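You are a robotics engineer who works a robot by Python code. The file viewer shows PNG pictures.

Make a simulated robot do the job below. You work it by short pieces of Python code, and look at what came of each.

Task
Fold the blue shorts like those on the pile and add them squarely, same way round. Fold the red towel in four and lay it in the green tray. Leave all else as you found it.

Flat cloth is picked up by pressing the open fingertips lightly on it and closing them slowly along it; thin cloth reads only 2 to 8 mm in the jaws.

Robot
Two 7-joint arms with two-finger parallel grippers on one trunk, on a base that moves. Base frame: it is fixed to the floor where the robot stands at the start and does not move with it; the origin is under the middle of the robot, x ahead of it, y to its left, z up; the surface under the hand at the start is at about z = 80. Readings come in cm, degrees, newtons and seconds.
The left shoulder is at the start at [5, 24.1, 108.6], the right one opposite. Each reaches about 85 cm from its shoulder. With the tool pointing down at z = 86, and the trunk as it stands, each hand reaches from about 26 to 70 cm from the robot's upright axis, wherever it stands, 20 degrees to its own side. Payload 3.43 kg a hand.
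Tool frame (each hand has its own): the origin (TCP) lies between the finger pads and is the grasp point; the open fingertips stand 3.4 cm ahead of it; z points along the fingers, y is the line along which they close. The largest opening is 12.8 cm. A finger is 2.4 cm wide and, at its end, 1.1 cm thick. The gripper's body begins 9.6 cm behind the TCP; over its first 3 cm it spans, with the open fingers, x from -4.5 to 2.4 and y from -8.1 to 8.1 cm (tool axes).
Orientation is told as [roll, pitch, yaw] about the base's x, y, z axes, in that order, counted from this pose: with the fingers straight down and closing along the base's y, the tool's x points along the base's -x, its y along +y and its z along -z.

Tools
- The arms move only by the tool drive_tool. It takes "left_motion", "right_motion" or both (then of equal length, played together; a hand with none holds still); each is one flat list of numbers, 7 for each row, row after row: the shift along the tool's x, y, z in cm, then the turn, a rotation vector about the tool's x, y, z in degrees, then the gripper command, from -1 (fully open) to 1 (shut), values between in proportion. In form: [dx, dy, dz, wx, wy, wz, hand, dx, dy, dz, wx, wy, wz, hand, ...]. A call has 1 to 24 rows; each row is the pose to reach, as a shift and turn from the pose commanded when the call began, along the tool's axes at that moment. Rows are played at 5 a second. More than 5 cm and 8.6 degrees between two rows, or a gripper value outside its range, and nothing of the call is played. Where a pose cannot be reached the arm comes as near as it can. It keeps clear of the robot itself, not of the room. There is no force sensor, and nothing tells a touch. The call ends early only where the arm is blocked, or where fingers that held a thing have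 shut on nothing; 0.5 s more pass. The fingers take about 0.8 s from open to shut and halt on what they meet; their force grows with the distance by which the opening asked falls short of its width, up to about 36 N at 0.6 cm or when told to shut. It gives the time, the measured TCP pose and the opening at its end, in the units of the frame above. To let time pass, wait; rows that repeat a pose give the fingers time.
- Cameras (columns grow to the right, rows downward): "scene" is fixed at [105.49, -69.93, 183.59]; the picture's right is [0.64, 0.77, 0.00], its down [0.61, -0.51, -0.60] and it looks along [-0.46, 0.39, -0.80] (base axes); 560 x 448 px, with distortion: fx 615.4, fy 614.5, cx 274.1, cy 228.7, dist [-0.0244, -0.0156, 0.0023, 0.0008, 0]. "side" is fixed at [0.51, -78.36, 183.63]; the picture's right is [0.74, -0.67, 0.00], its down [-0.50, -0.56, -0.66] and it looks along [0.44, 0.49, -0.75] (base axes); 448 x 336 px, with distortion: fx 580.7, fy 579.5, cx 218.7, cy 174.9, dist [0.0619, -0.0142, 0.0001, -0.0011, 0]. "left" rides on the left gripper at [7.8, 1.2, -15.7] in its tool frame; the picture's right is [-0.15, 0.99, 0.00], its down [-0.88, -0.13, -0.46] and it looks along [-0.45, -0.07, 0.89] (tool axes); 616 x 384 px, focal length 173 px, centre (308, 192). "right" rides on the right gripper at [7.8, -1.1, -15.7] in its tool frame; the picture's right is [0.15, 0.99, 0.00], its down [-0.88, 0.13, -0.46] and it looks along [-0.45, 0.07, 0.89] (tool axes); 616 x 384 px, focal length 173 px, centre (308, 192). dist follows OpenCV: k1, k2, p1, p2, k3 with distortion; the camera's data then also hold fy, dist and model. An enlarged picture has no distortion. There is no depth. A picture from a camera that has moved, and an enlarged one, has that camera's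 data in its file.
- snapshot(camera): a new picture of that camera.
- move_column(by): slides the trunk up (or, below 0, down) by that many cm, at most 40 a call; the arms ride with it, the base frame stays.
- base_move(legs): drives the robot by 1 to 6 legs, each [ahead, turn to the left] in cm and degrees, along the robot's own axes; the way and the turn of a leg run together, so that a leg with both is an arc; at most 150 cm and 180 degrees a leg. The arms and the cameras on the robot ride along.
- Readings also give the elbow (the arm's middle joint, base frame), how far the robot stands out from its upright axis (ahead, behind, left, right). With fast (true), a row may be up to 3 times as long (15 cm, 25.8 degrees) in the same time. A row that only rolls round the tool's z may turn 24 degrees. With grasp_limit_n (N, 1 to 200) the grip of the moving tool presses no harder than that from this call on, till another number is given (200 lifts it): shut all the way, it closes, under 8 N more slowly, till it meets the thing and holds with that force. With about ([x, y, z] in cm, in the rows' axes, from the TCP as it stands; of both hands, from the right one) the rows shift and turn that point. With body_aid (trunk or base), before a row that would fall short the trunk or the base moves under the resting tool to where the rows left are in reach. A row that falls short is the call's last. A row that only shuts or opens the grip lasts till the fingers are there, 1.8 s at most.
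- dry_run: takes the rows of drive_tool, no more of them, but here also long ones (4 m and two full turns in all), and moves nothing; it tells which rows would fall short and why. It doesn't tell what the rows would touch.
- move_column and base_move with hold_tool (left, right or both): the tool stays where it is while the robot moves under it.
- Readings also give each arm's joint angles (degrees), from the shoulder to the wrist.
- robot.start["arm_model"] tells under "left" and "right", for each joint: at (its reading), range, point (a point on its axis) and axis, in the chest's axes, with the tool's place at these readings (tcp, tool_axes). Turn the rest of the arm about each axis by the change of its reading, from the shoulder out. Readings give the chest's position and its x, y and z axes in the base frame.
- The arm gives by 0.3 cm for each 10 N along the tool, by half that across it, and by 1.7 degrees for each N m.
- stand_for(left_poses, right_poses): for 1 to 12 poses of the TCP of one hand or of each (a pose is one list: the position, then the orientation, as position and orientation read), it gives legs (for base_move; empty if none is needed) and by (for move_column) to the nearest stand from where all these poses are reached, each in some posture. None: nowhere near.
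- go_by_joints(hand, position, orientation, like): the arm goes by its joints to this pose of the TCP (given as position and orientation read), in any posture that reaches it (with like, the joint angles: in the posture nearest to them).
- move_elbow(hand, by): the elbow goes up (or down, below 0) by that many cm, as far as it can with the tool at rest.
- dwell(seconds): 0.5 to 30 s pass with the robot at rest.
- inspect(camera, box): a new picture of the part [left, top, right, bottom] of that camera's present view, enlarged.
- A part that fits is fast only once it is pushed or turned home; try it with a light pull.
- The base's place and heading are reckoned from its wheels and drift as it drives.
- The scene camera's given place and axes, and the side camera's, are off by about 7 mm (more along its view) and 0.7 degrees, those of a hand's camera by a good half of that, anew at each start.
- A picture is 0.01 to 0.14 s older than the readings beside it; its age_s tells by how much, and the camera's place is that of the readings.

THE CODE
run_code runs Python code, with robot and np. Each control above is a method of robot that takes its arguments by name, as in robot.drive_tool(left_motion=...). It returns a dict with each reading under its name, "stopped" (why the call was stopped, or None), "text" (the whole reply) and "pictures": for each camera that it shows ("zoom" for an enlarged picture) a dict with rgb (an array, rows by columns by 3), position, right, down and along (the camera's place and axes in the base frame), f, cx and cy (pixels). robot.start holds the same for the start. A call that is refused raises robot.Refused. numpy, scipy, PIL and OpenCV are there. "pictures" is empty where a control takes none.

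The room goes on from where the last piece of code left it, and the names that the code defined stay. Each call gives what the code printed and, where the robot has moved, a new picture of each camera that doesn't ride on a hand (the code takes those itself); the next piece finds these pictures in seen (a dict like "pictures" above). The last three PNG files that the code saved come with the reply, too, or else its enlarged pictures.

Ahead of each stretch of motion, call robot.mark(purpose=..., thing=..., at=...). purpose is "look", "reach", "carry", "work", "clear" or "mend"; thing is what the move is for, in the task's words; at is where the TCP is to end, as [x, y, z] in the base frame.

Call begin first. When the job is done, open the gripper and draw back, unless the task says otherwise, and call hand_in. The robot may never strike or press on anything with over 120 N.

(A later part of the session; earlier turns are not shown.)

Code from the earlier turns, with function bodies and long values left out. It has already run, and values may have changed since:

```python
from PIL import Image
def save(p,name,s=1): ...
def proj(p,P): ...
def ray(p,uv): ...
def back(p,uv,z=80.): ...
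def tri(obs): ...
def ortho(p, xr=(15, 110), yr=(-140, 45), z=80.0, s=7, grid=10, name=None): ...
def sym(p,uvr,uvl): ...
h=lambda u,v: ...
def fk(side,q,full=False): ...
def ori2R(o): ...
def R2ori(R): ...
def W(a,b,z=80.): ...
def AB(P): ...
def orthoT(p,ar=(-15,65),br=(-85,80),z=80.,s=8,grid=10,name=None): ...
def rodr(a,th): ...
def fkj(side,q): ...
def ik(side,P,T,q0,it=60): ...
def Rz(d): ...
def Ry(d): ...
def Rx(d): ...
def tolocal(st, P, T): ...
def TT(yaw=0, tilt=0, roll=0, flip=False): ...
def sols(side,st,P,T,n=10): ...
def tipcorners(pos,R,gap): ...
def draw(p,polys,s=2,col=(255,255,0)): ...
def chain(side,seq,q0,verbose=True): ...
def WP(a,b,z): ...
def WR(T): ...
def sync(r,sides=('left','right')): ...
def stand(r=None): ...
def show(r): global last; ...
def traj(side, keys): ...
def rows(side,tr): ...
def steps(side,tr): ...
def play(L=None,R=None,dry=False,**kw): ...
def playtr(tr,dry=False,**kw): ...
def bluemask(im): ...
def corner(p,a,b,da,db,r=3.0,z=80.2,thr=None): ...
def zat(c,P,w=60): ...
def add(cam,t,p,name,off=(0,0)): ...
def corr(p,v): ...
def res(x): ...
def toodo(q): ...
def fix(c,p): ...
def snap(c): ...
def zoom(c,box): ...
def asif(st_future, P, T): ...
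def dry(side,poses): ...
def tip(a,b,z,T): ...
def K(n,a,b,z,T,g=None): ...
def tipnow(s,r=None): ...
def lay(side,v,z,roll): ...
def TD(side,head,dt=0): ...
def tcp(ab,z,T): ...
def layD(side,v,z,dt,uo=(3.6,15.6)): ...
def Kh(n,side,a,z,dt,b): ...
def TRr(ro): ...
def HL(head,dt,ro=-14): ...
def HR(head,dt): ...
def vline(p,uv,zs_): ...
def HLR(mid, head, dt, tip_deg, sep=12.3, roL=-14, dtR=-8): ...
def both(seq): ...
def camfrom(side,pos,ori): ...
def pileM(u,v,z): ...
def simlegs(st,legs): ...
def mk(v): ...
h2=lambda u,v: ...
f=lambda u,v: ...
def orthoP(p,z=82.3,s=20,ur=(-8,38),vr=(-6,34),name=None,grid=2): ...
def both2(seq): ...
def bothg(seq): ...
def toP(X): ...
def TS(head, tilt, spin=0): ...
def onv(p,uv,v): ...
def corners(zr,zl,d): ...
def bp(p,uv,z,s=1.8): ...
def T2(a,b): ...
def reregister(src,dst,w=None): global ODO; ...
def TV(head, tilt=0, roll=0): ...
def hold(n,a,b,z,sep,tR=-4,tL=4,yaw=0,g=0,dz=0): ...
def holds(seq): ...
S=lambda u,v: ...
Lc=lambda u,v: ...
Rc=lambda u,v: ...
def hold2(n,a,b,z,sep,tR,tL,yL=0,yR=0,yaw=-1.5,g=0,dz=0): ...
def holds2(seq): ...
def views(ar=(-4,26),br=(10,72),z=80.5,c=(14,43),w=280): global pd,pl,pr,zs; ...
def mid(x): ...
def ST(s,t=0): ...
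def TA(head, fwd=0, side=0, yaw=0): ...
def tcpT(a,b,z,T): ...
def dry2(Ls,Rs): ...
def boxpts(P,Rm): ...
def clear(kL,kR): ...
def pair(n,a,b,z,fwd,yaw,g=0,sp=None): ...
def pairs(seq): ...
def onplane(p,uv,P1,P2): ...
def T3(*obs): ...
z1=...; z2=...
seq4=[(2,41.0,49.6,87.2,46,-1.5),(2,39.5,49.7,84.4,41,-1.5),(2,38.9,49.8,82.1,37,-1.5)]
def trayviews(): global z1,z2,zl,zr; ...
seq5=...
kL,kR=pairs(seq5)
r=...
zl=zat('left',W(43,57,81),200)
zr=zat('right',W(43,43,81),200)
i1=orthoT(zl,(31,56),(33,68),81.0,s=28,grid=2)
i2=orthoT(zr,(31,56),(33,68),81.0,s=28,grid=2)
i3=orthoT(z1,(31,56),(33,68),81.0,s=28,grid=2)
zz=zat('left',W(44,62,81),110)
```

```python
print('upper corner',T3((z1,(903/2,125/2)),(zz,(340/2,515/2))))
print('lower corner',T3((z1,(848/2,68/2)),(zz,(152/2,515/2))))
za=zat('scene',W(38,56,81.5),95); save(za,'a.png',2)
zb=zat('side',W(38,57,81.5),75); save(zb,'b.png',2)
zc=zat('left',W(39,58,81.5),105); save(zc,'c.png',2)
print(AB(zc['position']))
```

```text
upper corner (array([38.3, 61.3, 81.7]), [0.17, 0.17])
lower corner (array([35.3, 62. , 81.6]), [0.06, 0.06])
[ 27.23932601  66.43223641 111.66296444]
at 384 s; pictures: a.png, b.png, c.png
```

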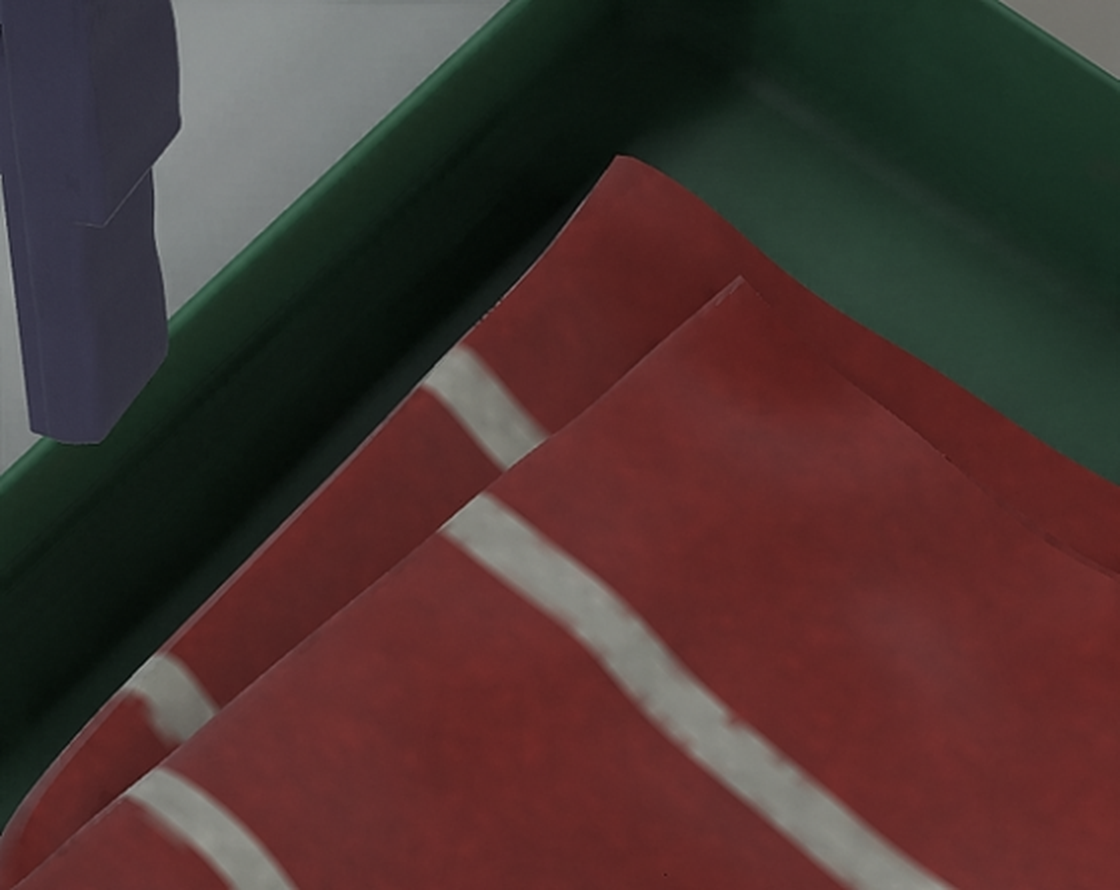

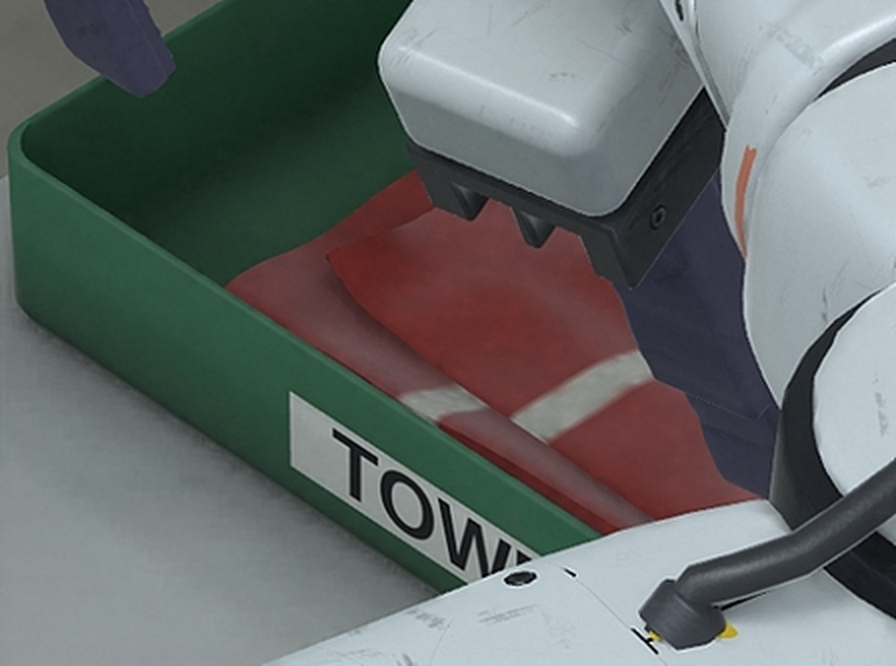

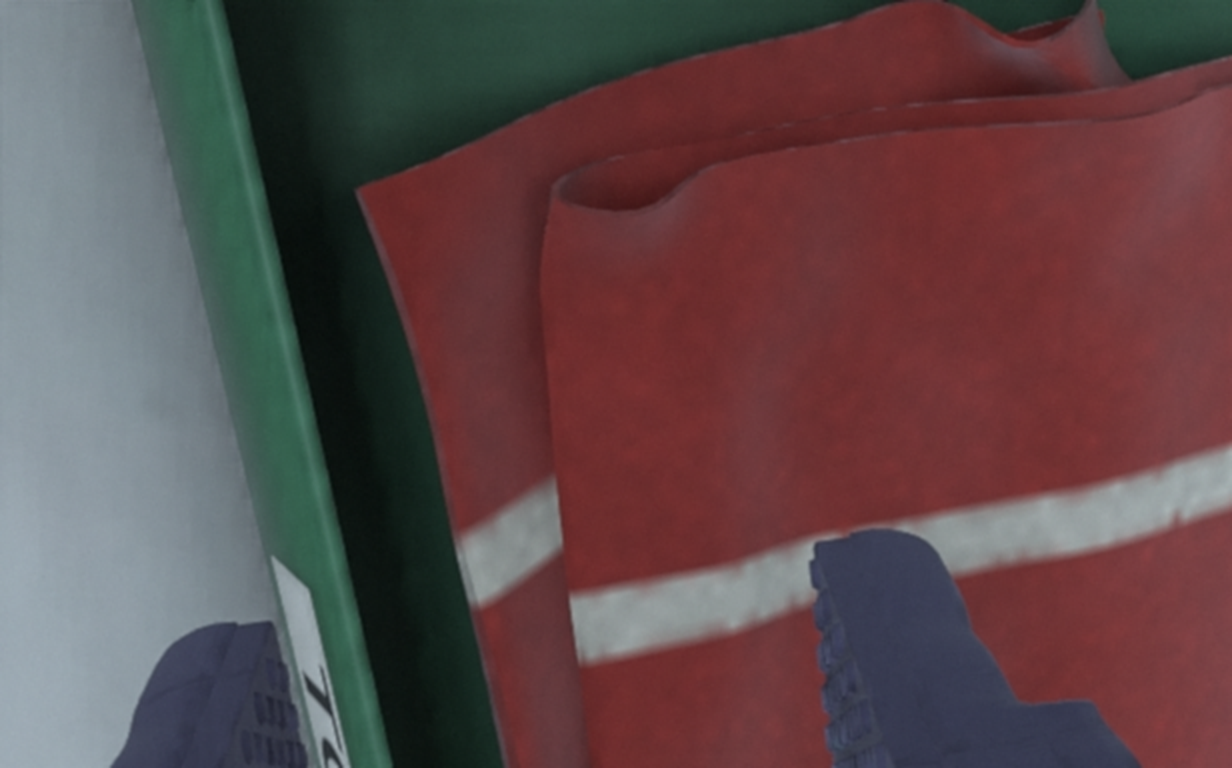

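```python
TLm=TV(-7,28)
kL=[K(6,35.5,58.5,91.5,TA(43,25,0,-4),4.0),K(6,39.2,57.8,85.6,TLm,3.2),K(2,39.7,57.8,83.4,TLm,3.2)]
kR=[K(6,25,34,97.5,TA(-72,14,0,0),9.0),K(8,15,27,99,TA(-45,4,0,0),12.8)]
r=play(L=kL,R=kR,dry=True); clear(kL,kR)
print(robot.dry_run(left_motion=rows('left',[tip(39.7,57.8,84,TLm)+(3.2,),tip(39.7,57.8,81.0,TLm)+(3.2,),tip(37.3,58.5,82.0,TLm)+(3.2,)]))['text'])
```

```text
rows 14 {'left': (np.float64(1.3), np.float64(8.1)), 'right': (np.float64(1.8), np.float64(3.6))}
every row is in reach
[9.4, 9.9, 10.6, 11.4, 12.3, 13.0, 13.7, 14.7, 16.0, 17.5, 18.9, 20.0, 20.8, 21.6]
every row is in reach
at 384 s; pictures: scene, side
```

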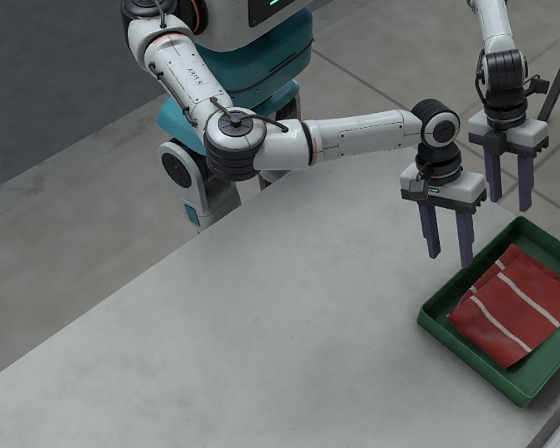

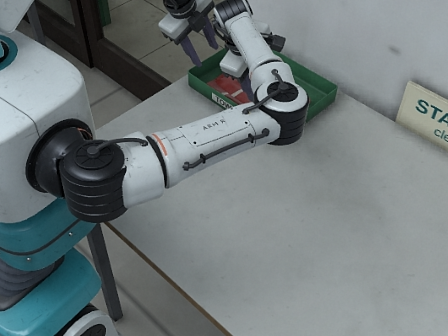

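```python
robot.mark(purpose='mend',thing='red towel',at=[float(v) for v in tip(39.7,57.8,81.1,TLm)[0]])
r=play(L=kL,R=kR)
def cviews():
    global za,zb,zc
    za=zat('scene',W(40,54,82),120); save(za,'a.png',2)
    zb=zat('side',W(41,55,82),100); save(zb,'b.png',2)
    zc=zat('left',W(42,57,81),220); save(zc,'c.png',2)
    print(tipnow('left'))
cviews()
```

```text
rows 14 {'left': (np.float64(1.3), np.float64(8.1)), 'right': (np.float64(1.8), np.float64(3.6))}
t 387.4 stopped None stand [-31.4  47.3   4.6 122.7]
  left ab [38.11 57.97 86.37] ori [0.1, 27.8, 175.9] gap 3.17 q [76.8, 1.7, -98.1, 37.7, -106.4, 49.9, 32.3] err [-0.01 -0.03 -0.03]
  right ab [ 14.83  26.98 102.39] ori [-2.9, 2.9, 138.1] gap 12.81 q [91.3, 53.9, -85.6, 111.2, -90.9, 92.8, 107.0] err [ 0.07 -0.02 -0.  ]
[39.68 57.76 83.36]
at 387 s; pictures: scene, side, a.png, b.png, c.png
```

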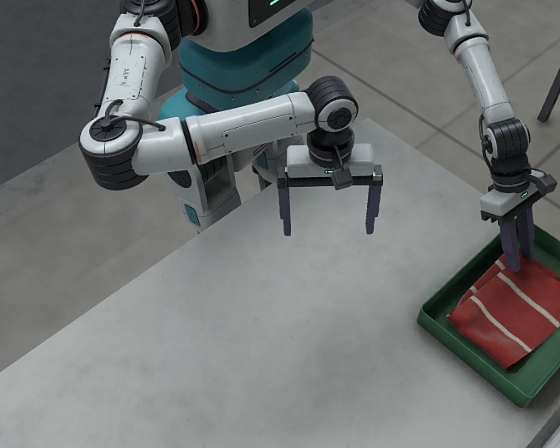

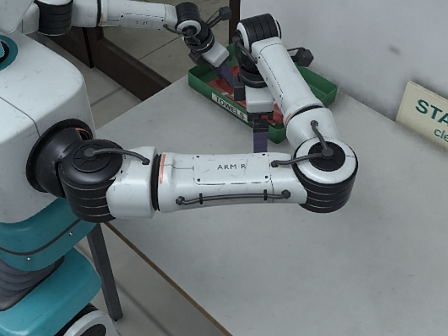

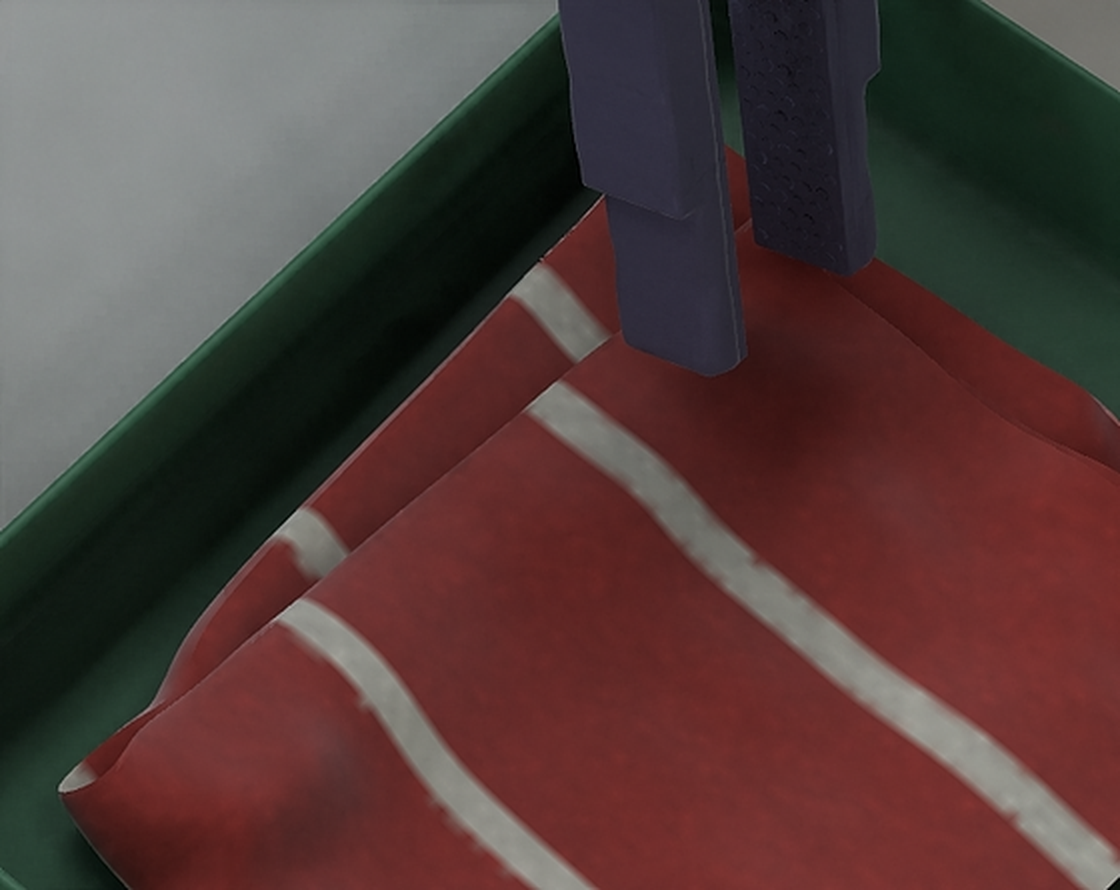

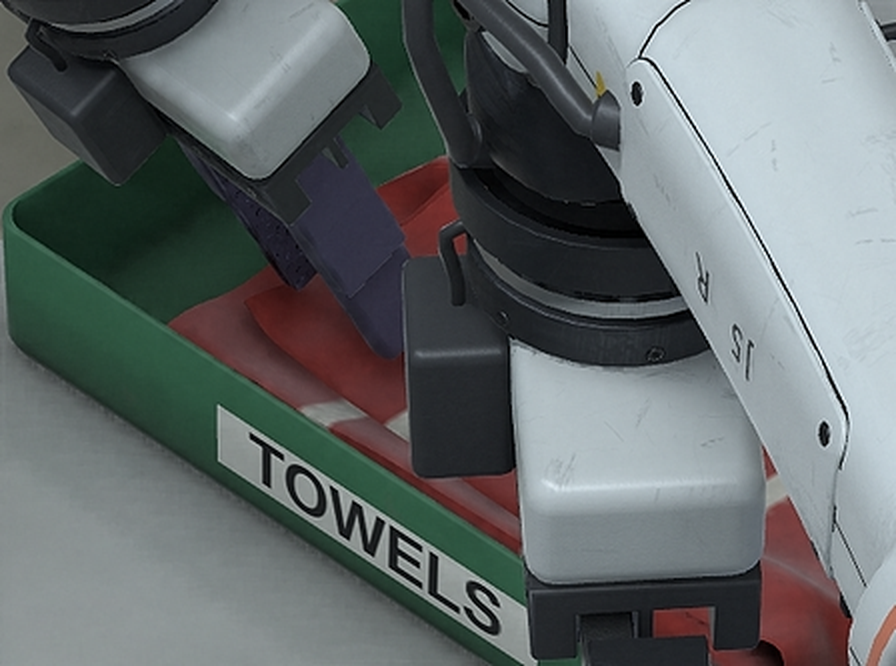

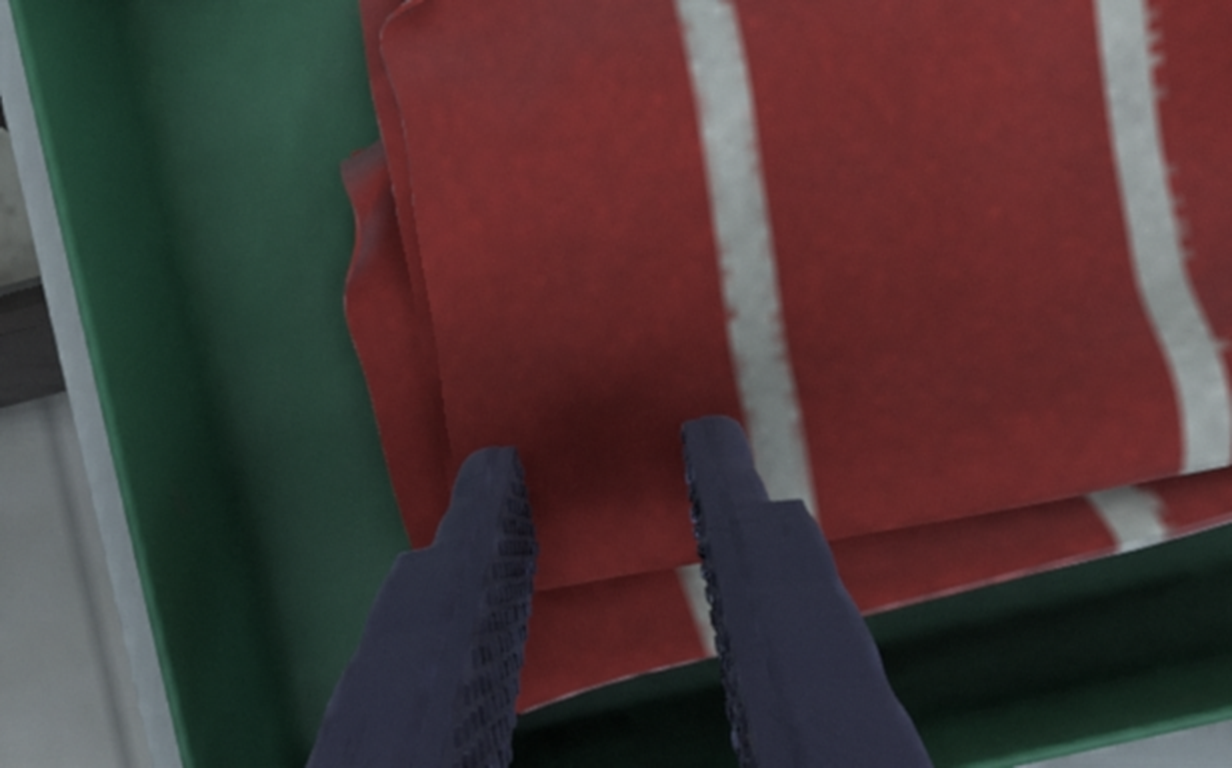

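```python
print([AB(back(zc,(u/2,v/2),81.3)).round(2) for u,v in((545,590),(690,566),(850,538),(530,710),(700,660))])
r=play(L=[K(2,39.55,57.7,81.7,TLm,3.2),K(2,39.5,57.7,80.95,TLm,3.2)])
cviews()
```

```text
[array([37.98, 59.75, 81.3 ]), array([37.68, 56.49, 81.3 ]), array([37.39, 52.96, 81.3 ]), array([35.47, 60.76, 81.3 ]), array([35.62, 56.81, 81.3 ])]
rows 4 {'left': (np.float64(1.0), np.float64(0.0))}
t 388.6 stopped None stand [-31.4  47.3   4.6 122.7]
  left ab [38.   57.92 84.33] ori [-0.1, 28.0, 175.9] gap 3.17 q [74.5, -0.1, -98.4, 34.0, -106.9, 47.6, 31.3] err [0.09 0.03 0.38]
  right ab [ 14.75  27.01 102.42] ori [-2.9, 2.9, 138.0] gap 12.81 q [91.3, 53.8, -85.7, 111.2, -90.9, 92.9, 107.1] err [-0.01  0.01  0.03]
[39.59 57.73 81.33]
at 389 s; pictures: scene, side, a.png, b.png, c.png
```

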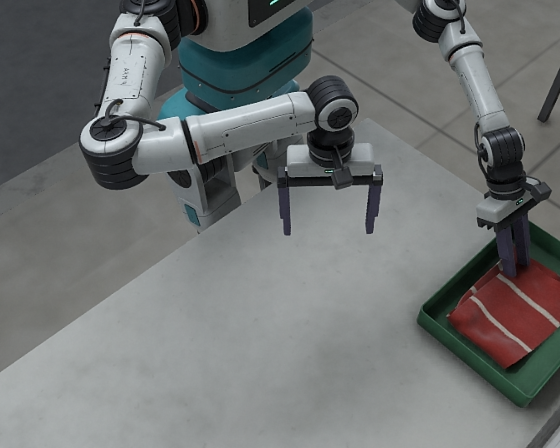

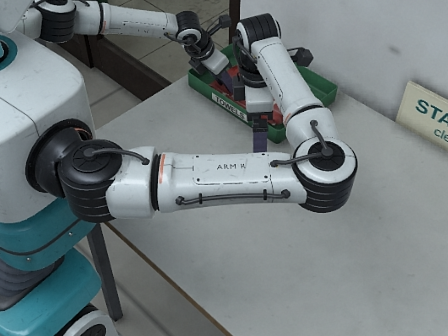

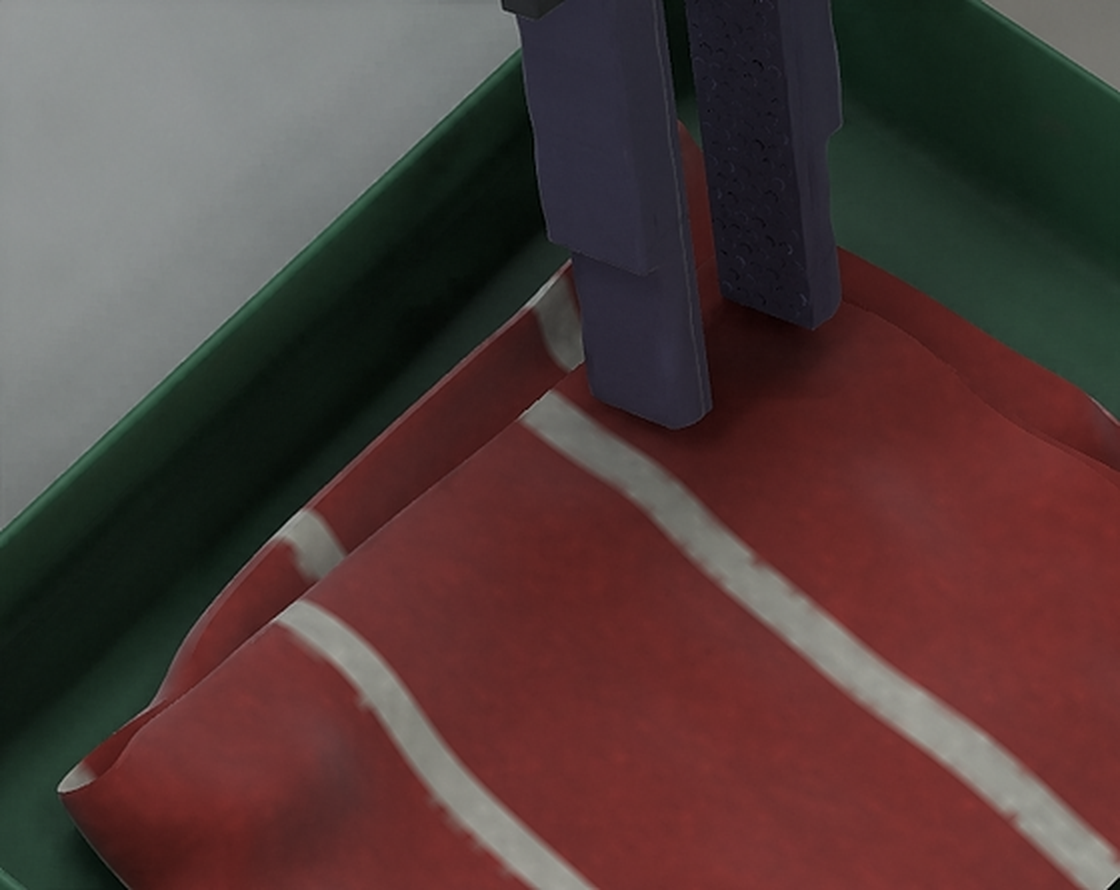

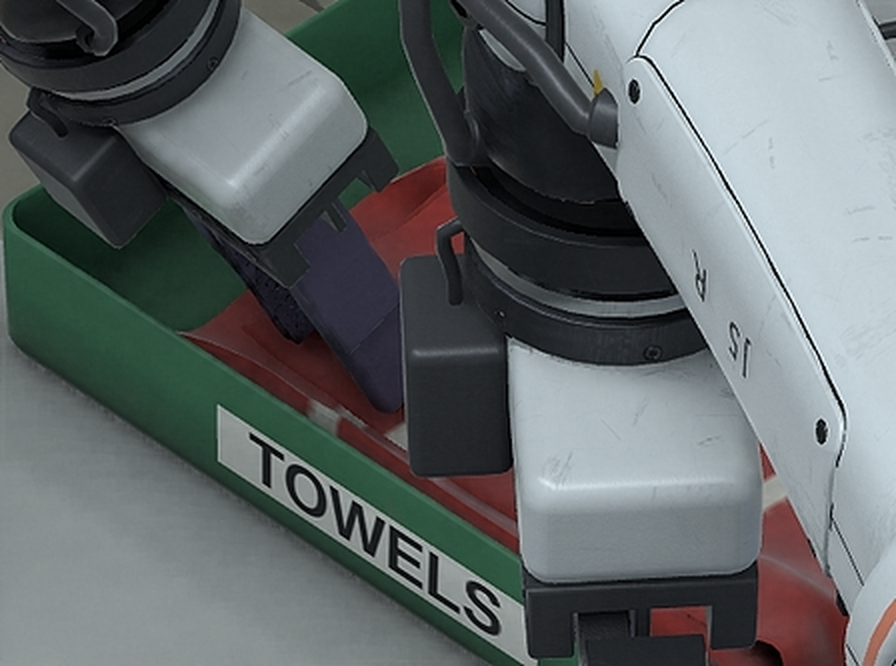

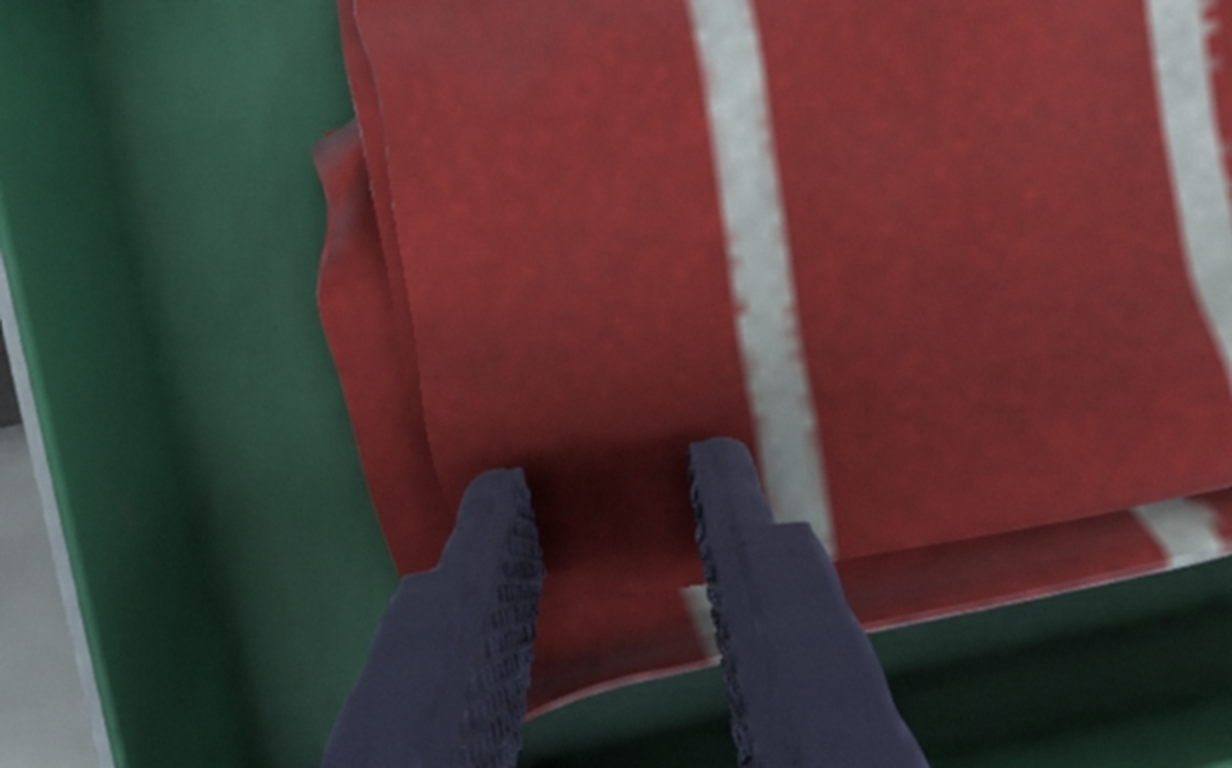

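```python
r=play(L=[K(1,39.55,57.7,81.16,TLm,3.2),K(6,39.5,57.35,81.17,TLm,0.7),K(2,39.5,57.3,81.2,TLm,0)])
cviews()
```

```text
rows 9 {'left': (np.float64(0.2), np.float64(0.0))}
t 392.6 stopped None stand [-31.4  47.3   4.6 122.7]
  left ab [37.99 57.46 84.38] ori [0.1, 28.2, 175.8] gap 0.18 q [74.6, -0.3, -98.5, 34.2, -107.0, 47.4, 31.6] err [ 0.08 -0.03  0.18]
  right ab [ 14.77  27.   102.42] ori [-2.8, 2.9, 138.0] gap 12.81 q [91.3, 53.8, -85.6, 111.2, -90.9, 92.9, 107.1] err [0.01 0.   0.03]
[39.58 57.25 81.38]
at 393 s; pictures: scene, side, a.png, b.png, c.png
```

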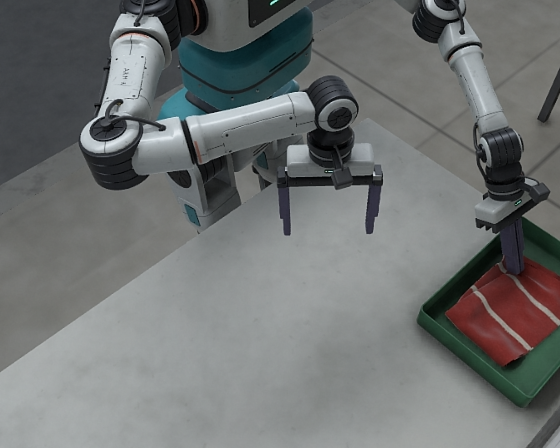

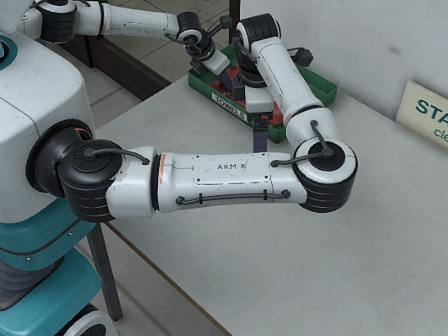

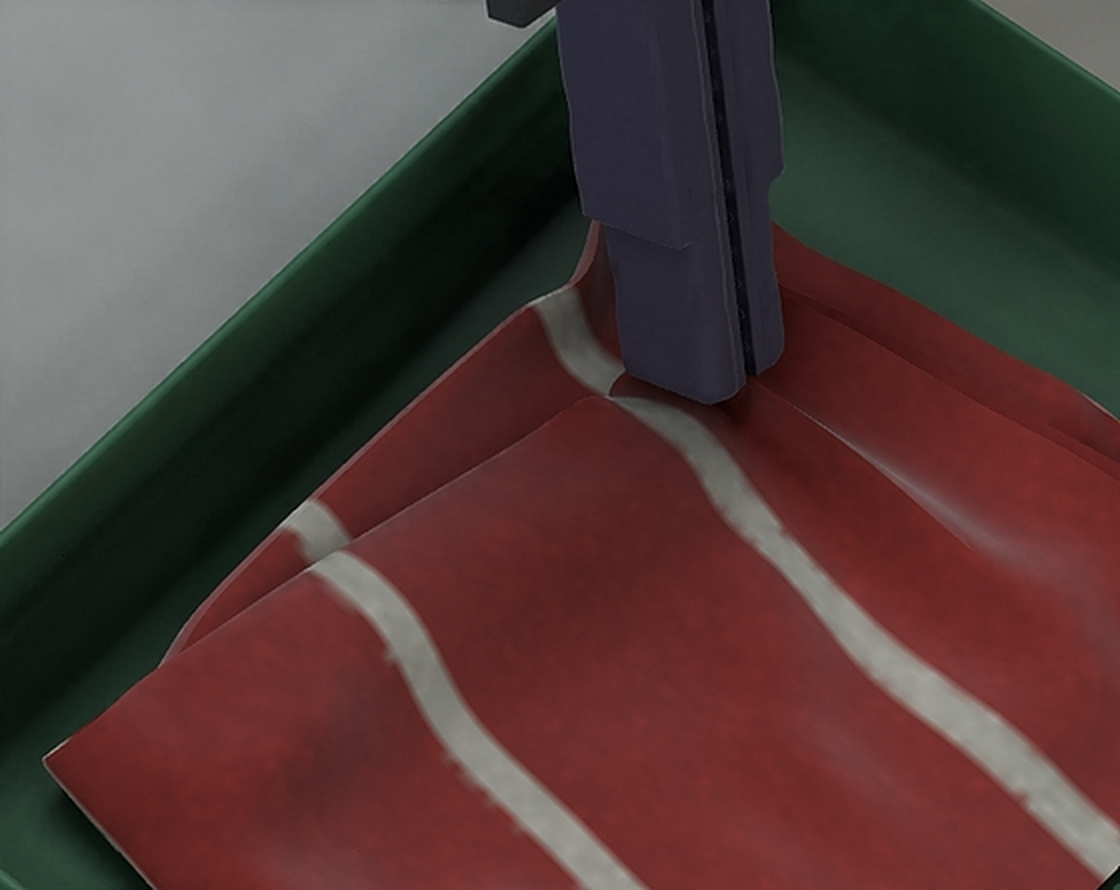

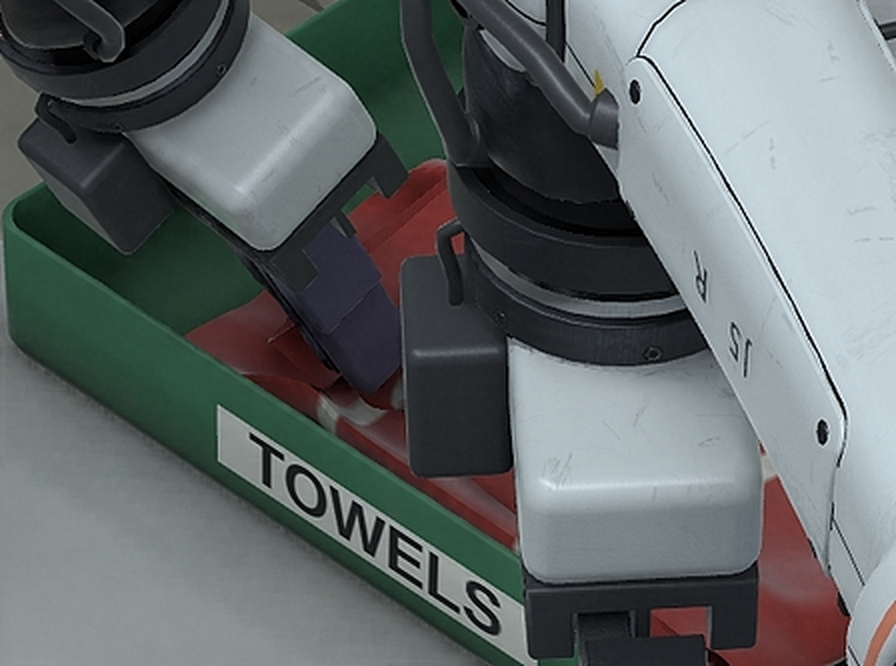

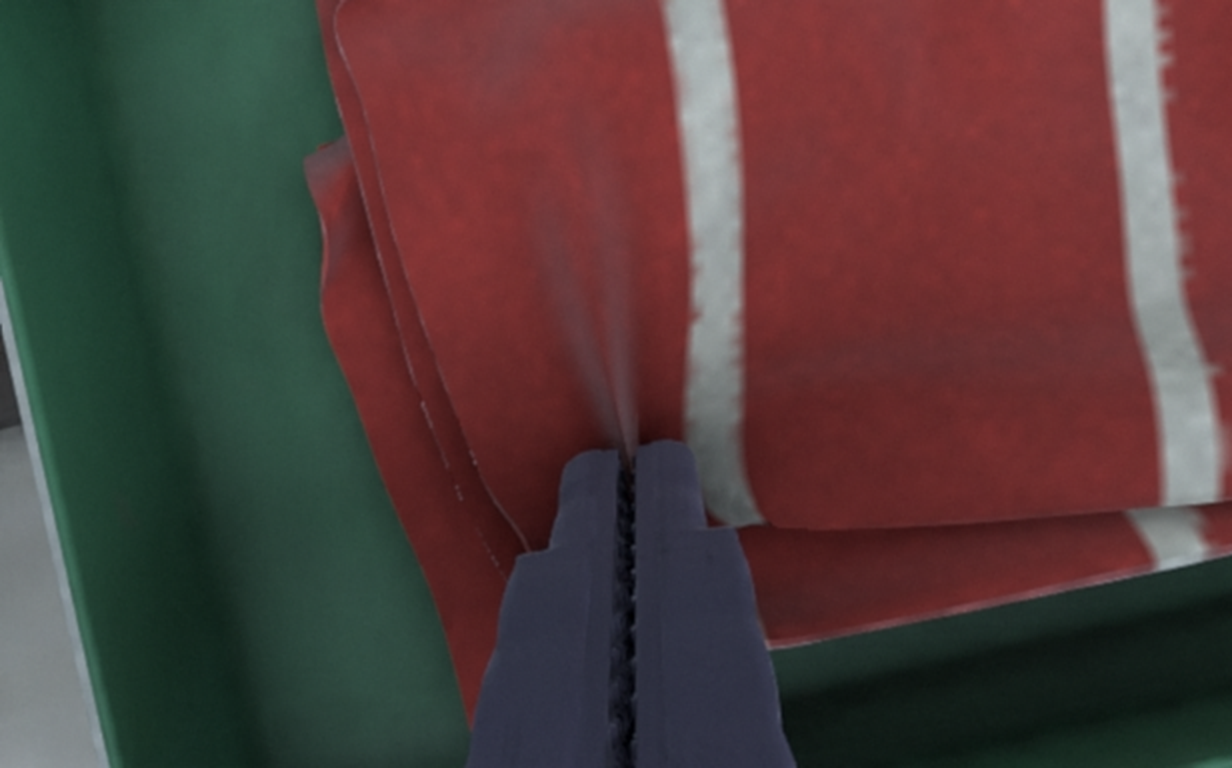

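```python
robot.mark(purpose='mend',thing='red towel',at=[float(v) for v in tip(37.0,57.6,82.4,TLm)[0]])
r=play(L=[K(2,39.3,57.3,82.6,TLm,0),K(3,37.5,57.55,83.0,TLm,0),K(2,37.0,57.6,82.4,TLm,0)])
cviews()
zc=zat('left',W(43,53,81),330); save(zc,'c.png',2)
```

```text
rows 7 {'left': (np.float64(0.9), np.float64(0.0))}
t 394.3 stopped None stand [-31.4  47.3   4.6 122.8]
  left ab [35.42 57.8  85.43] ori [0.1, 28.1, 175.9] gap 0.18 q [77.9, 7.4, -102.9, 51.3, -110.5, 49.0, 43.6] err [0.01 0.   0.03]
  right ab [ 14.8   27.01 102.39] ori [-2.8, 2.8, 138.0] gap 12.81 q [91.3, 53.8, -85.7, 111.2, -90.9, 92.9, 107.1] err [ 0.04  0.01 -0.  ]
[37.01 57.59 82.43]
at 394 s; pictures: scene, side, a.png, b.png, c.png
```

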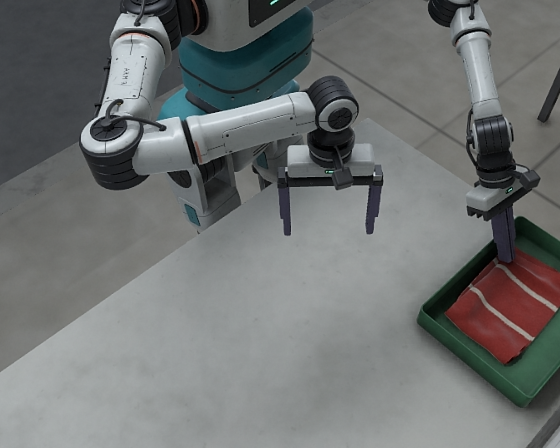

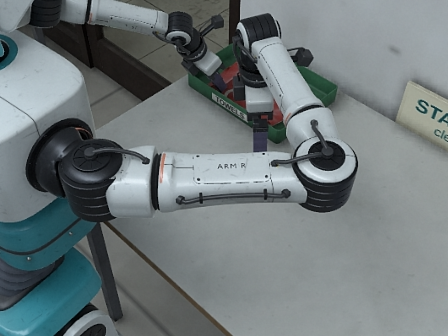

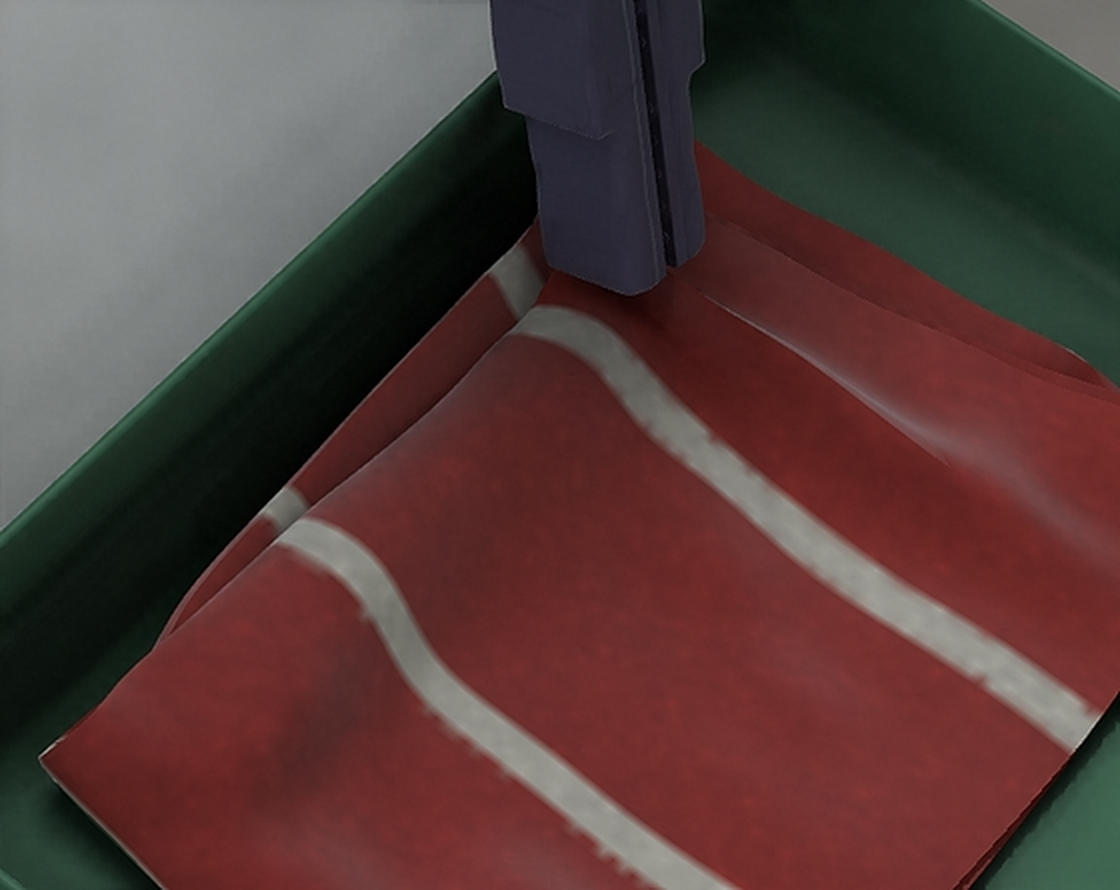

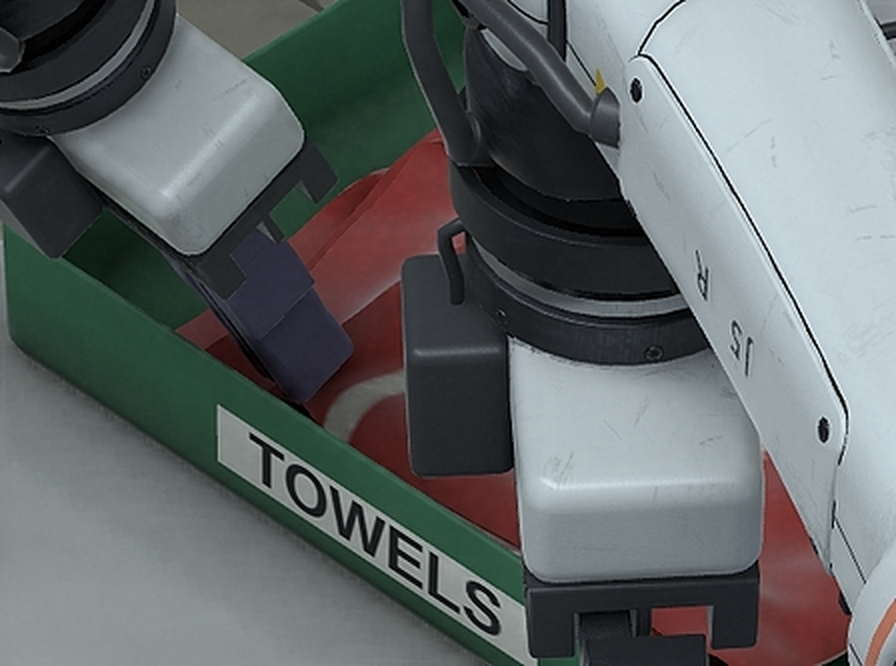

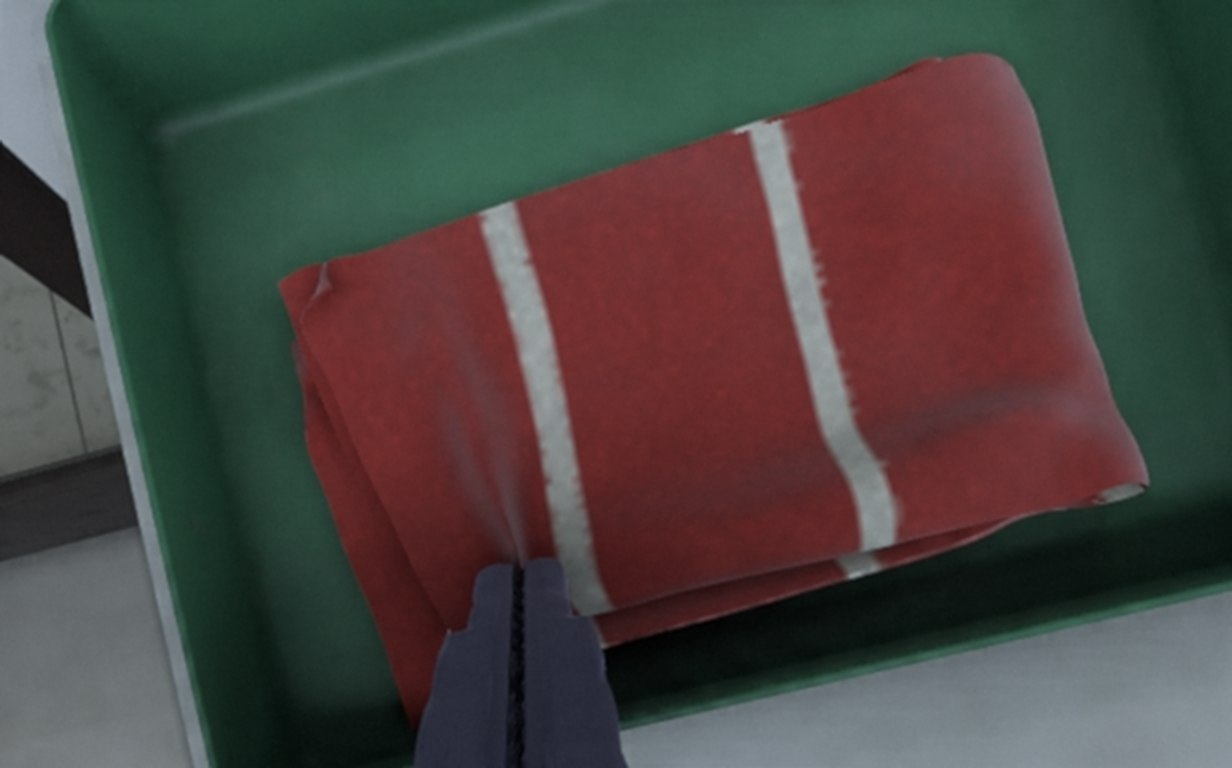

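```python
TLn=TV(-7,22)
kL=[K(3,36.9,57.7,81.1,TLn,0),K(1,36.9,57.75,81.1,TLn,0.4),K(6,37.08,59.25,81.1,TLn,3.3),K(1,37.08,59.25,81.15,TLn,3.3),K(3,37.0,59.3,84.5,TLn,3.3),K(3,35.0,59.6,91.0,TV(-7,20),5.0)]
r=play(L=kL,dry=True)
if 'every row is in reach' in r['text']:
    robot.mark(purpose='clear',thing='red towel',at=[float(v) for v in kL[-1][1]])
    r=play(L=kL)
    z1=zat('scene',W(44,47,83),200); save(z1,'a.png',2)
    zc=zat('left',W(43,52,81),270); save(zc,'c.png',2)
    i1=orthoT(zc,(31,56),(33,68),81.0,s=28,grid=2); i3=orthoT(z1,(31,56),(33,68),81.0,s=28,grid=2)
    Image.fromarray(np.vstack([i1,i3])).save('o.png')
```

```text
rows 17 {'left': (np.float64(2.7), np.float64(2.0))}
every row is in reach
rows 17 {'left': (np.float64(2.7), np.float64(2.0))}
t 398.2 stopped None stand [-31.4  47.3   4.6 122.8]
  left ab [33.88 59.81 94.2 ] ori [-0.1, 20.0, 176.0] gap 5.06 q [86.8, 11.2, -97.6, 56.1, -100.0, 65.0, 36.6] err [0.03 0.07 0.01]
  right ab [ 14.8   27.01 102.4 ] ori [-2.8, 2.8, 138.0] gap 12.81 q [91.3, 53.8, -85.7, 111.2, -90.9, 92.9, 107.1] err [0.04 0.01 0.01]
at 398 s; pictures: scene, side, a.png, c.png, o.png
```

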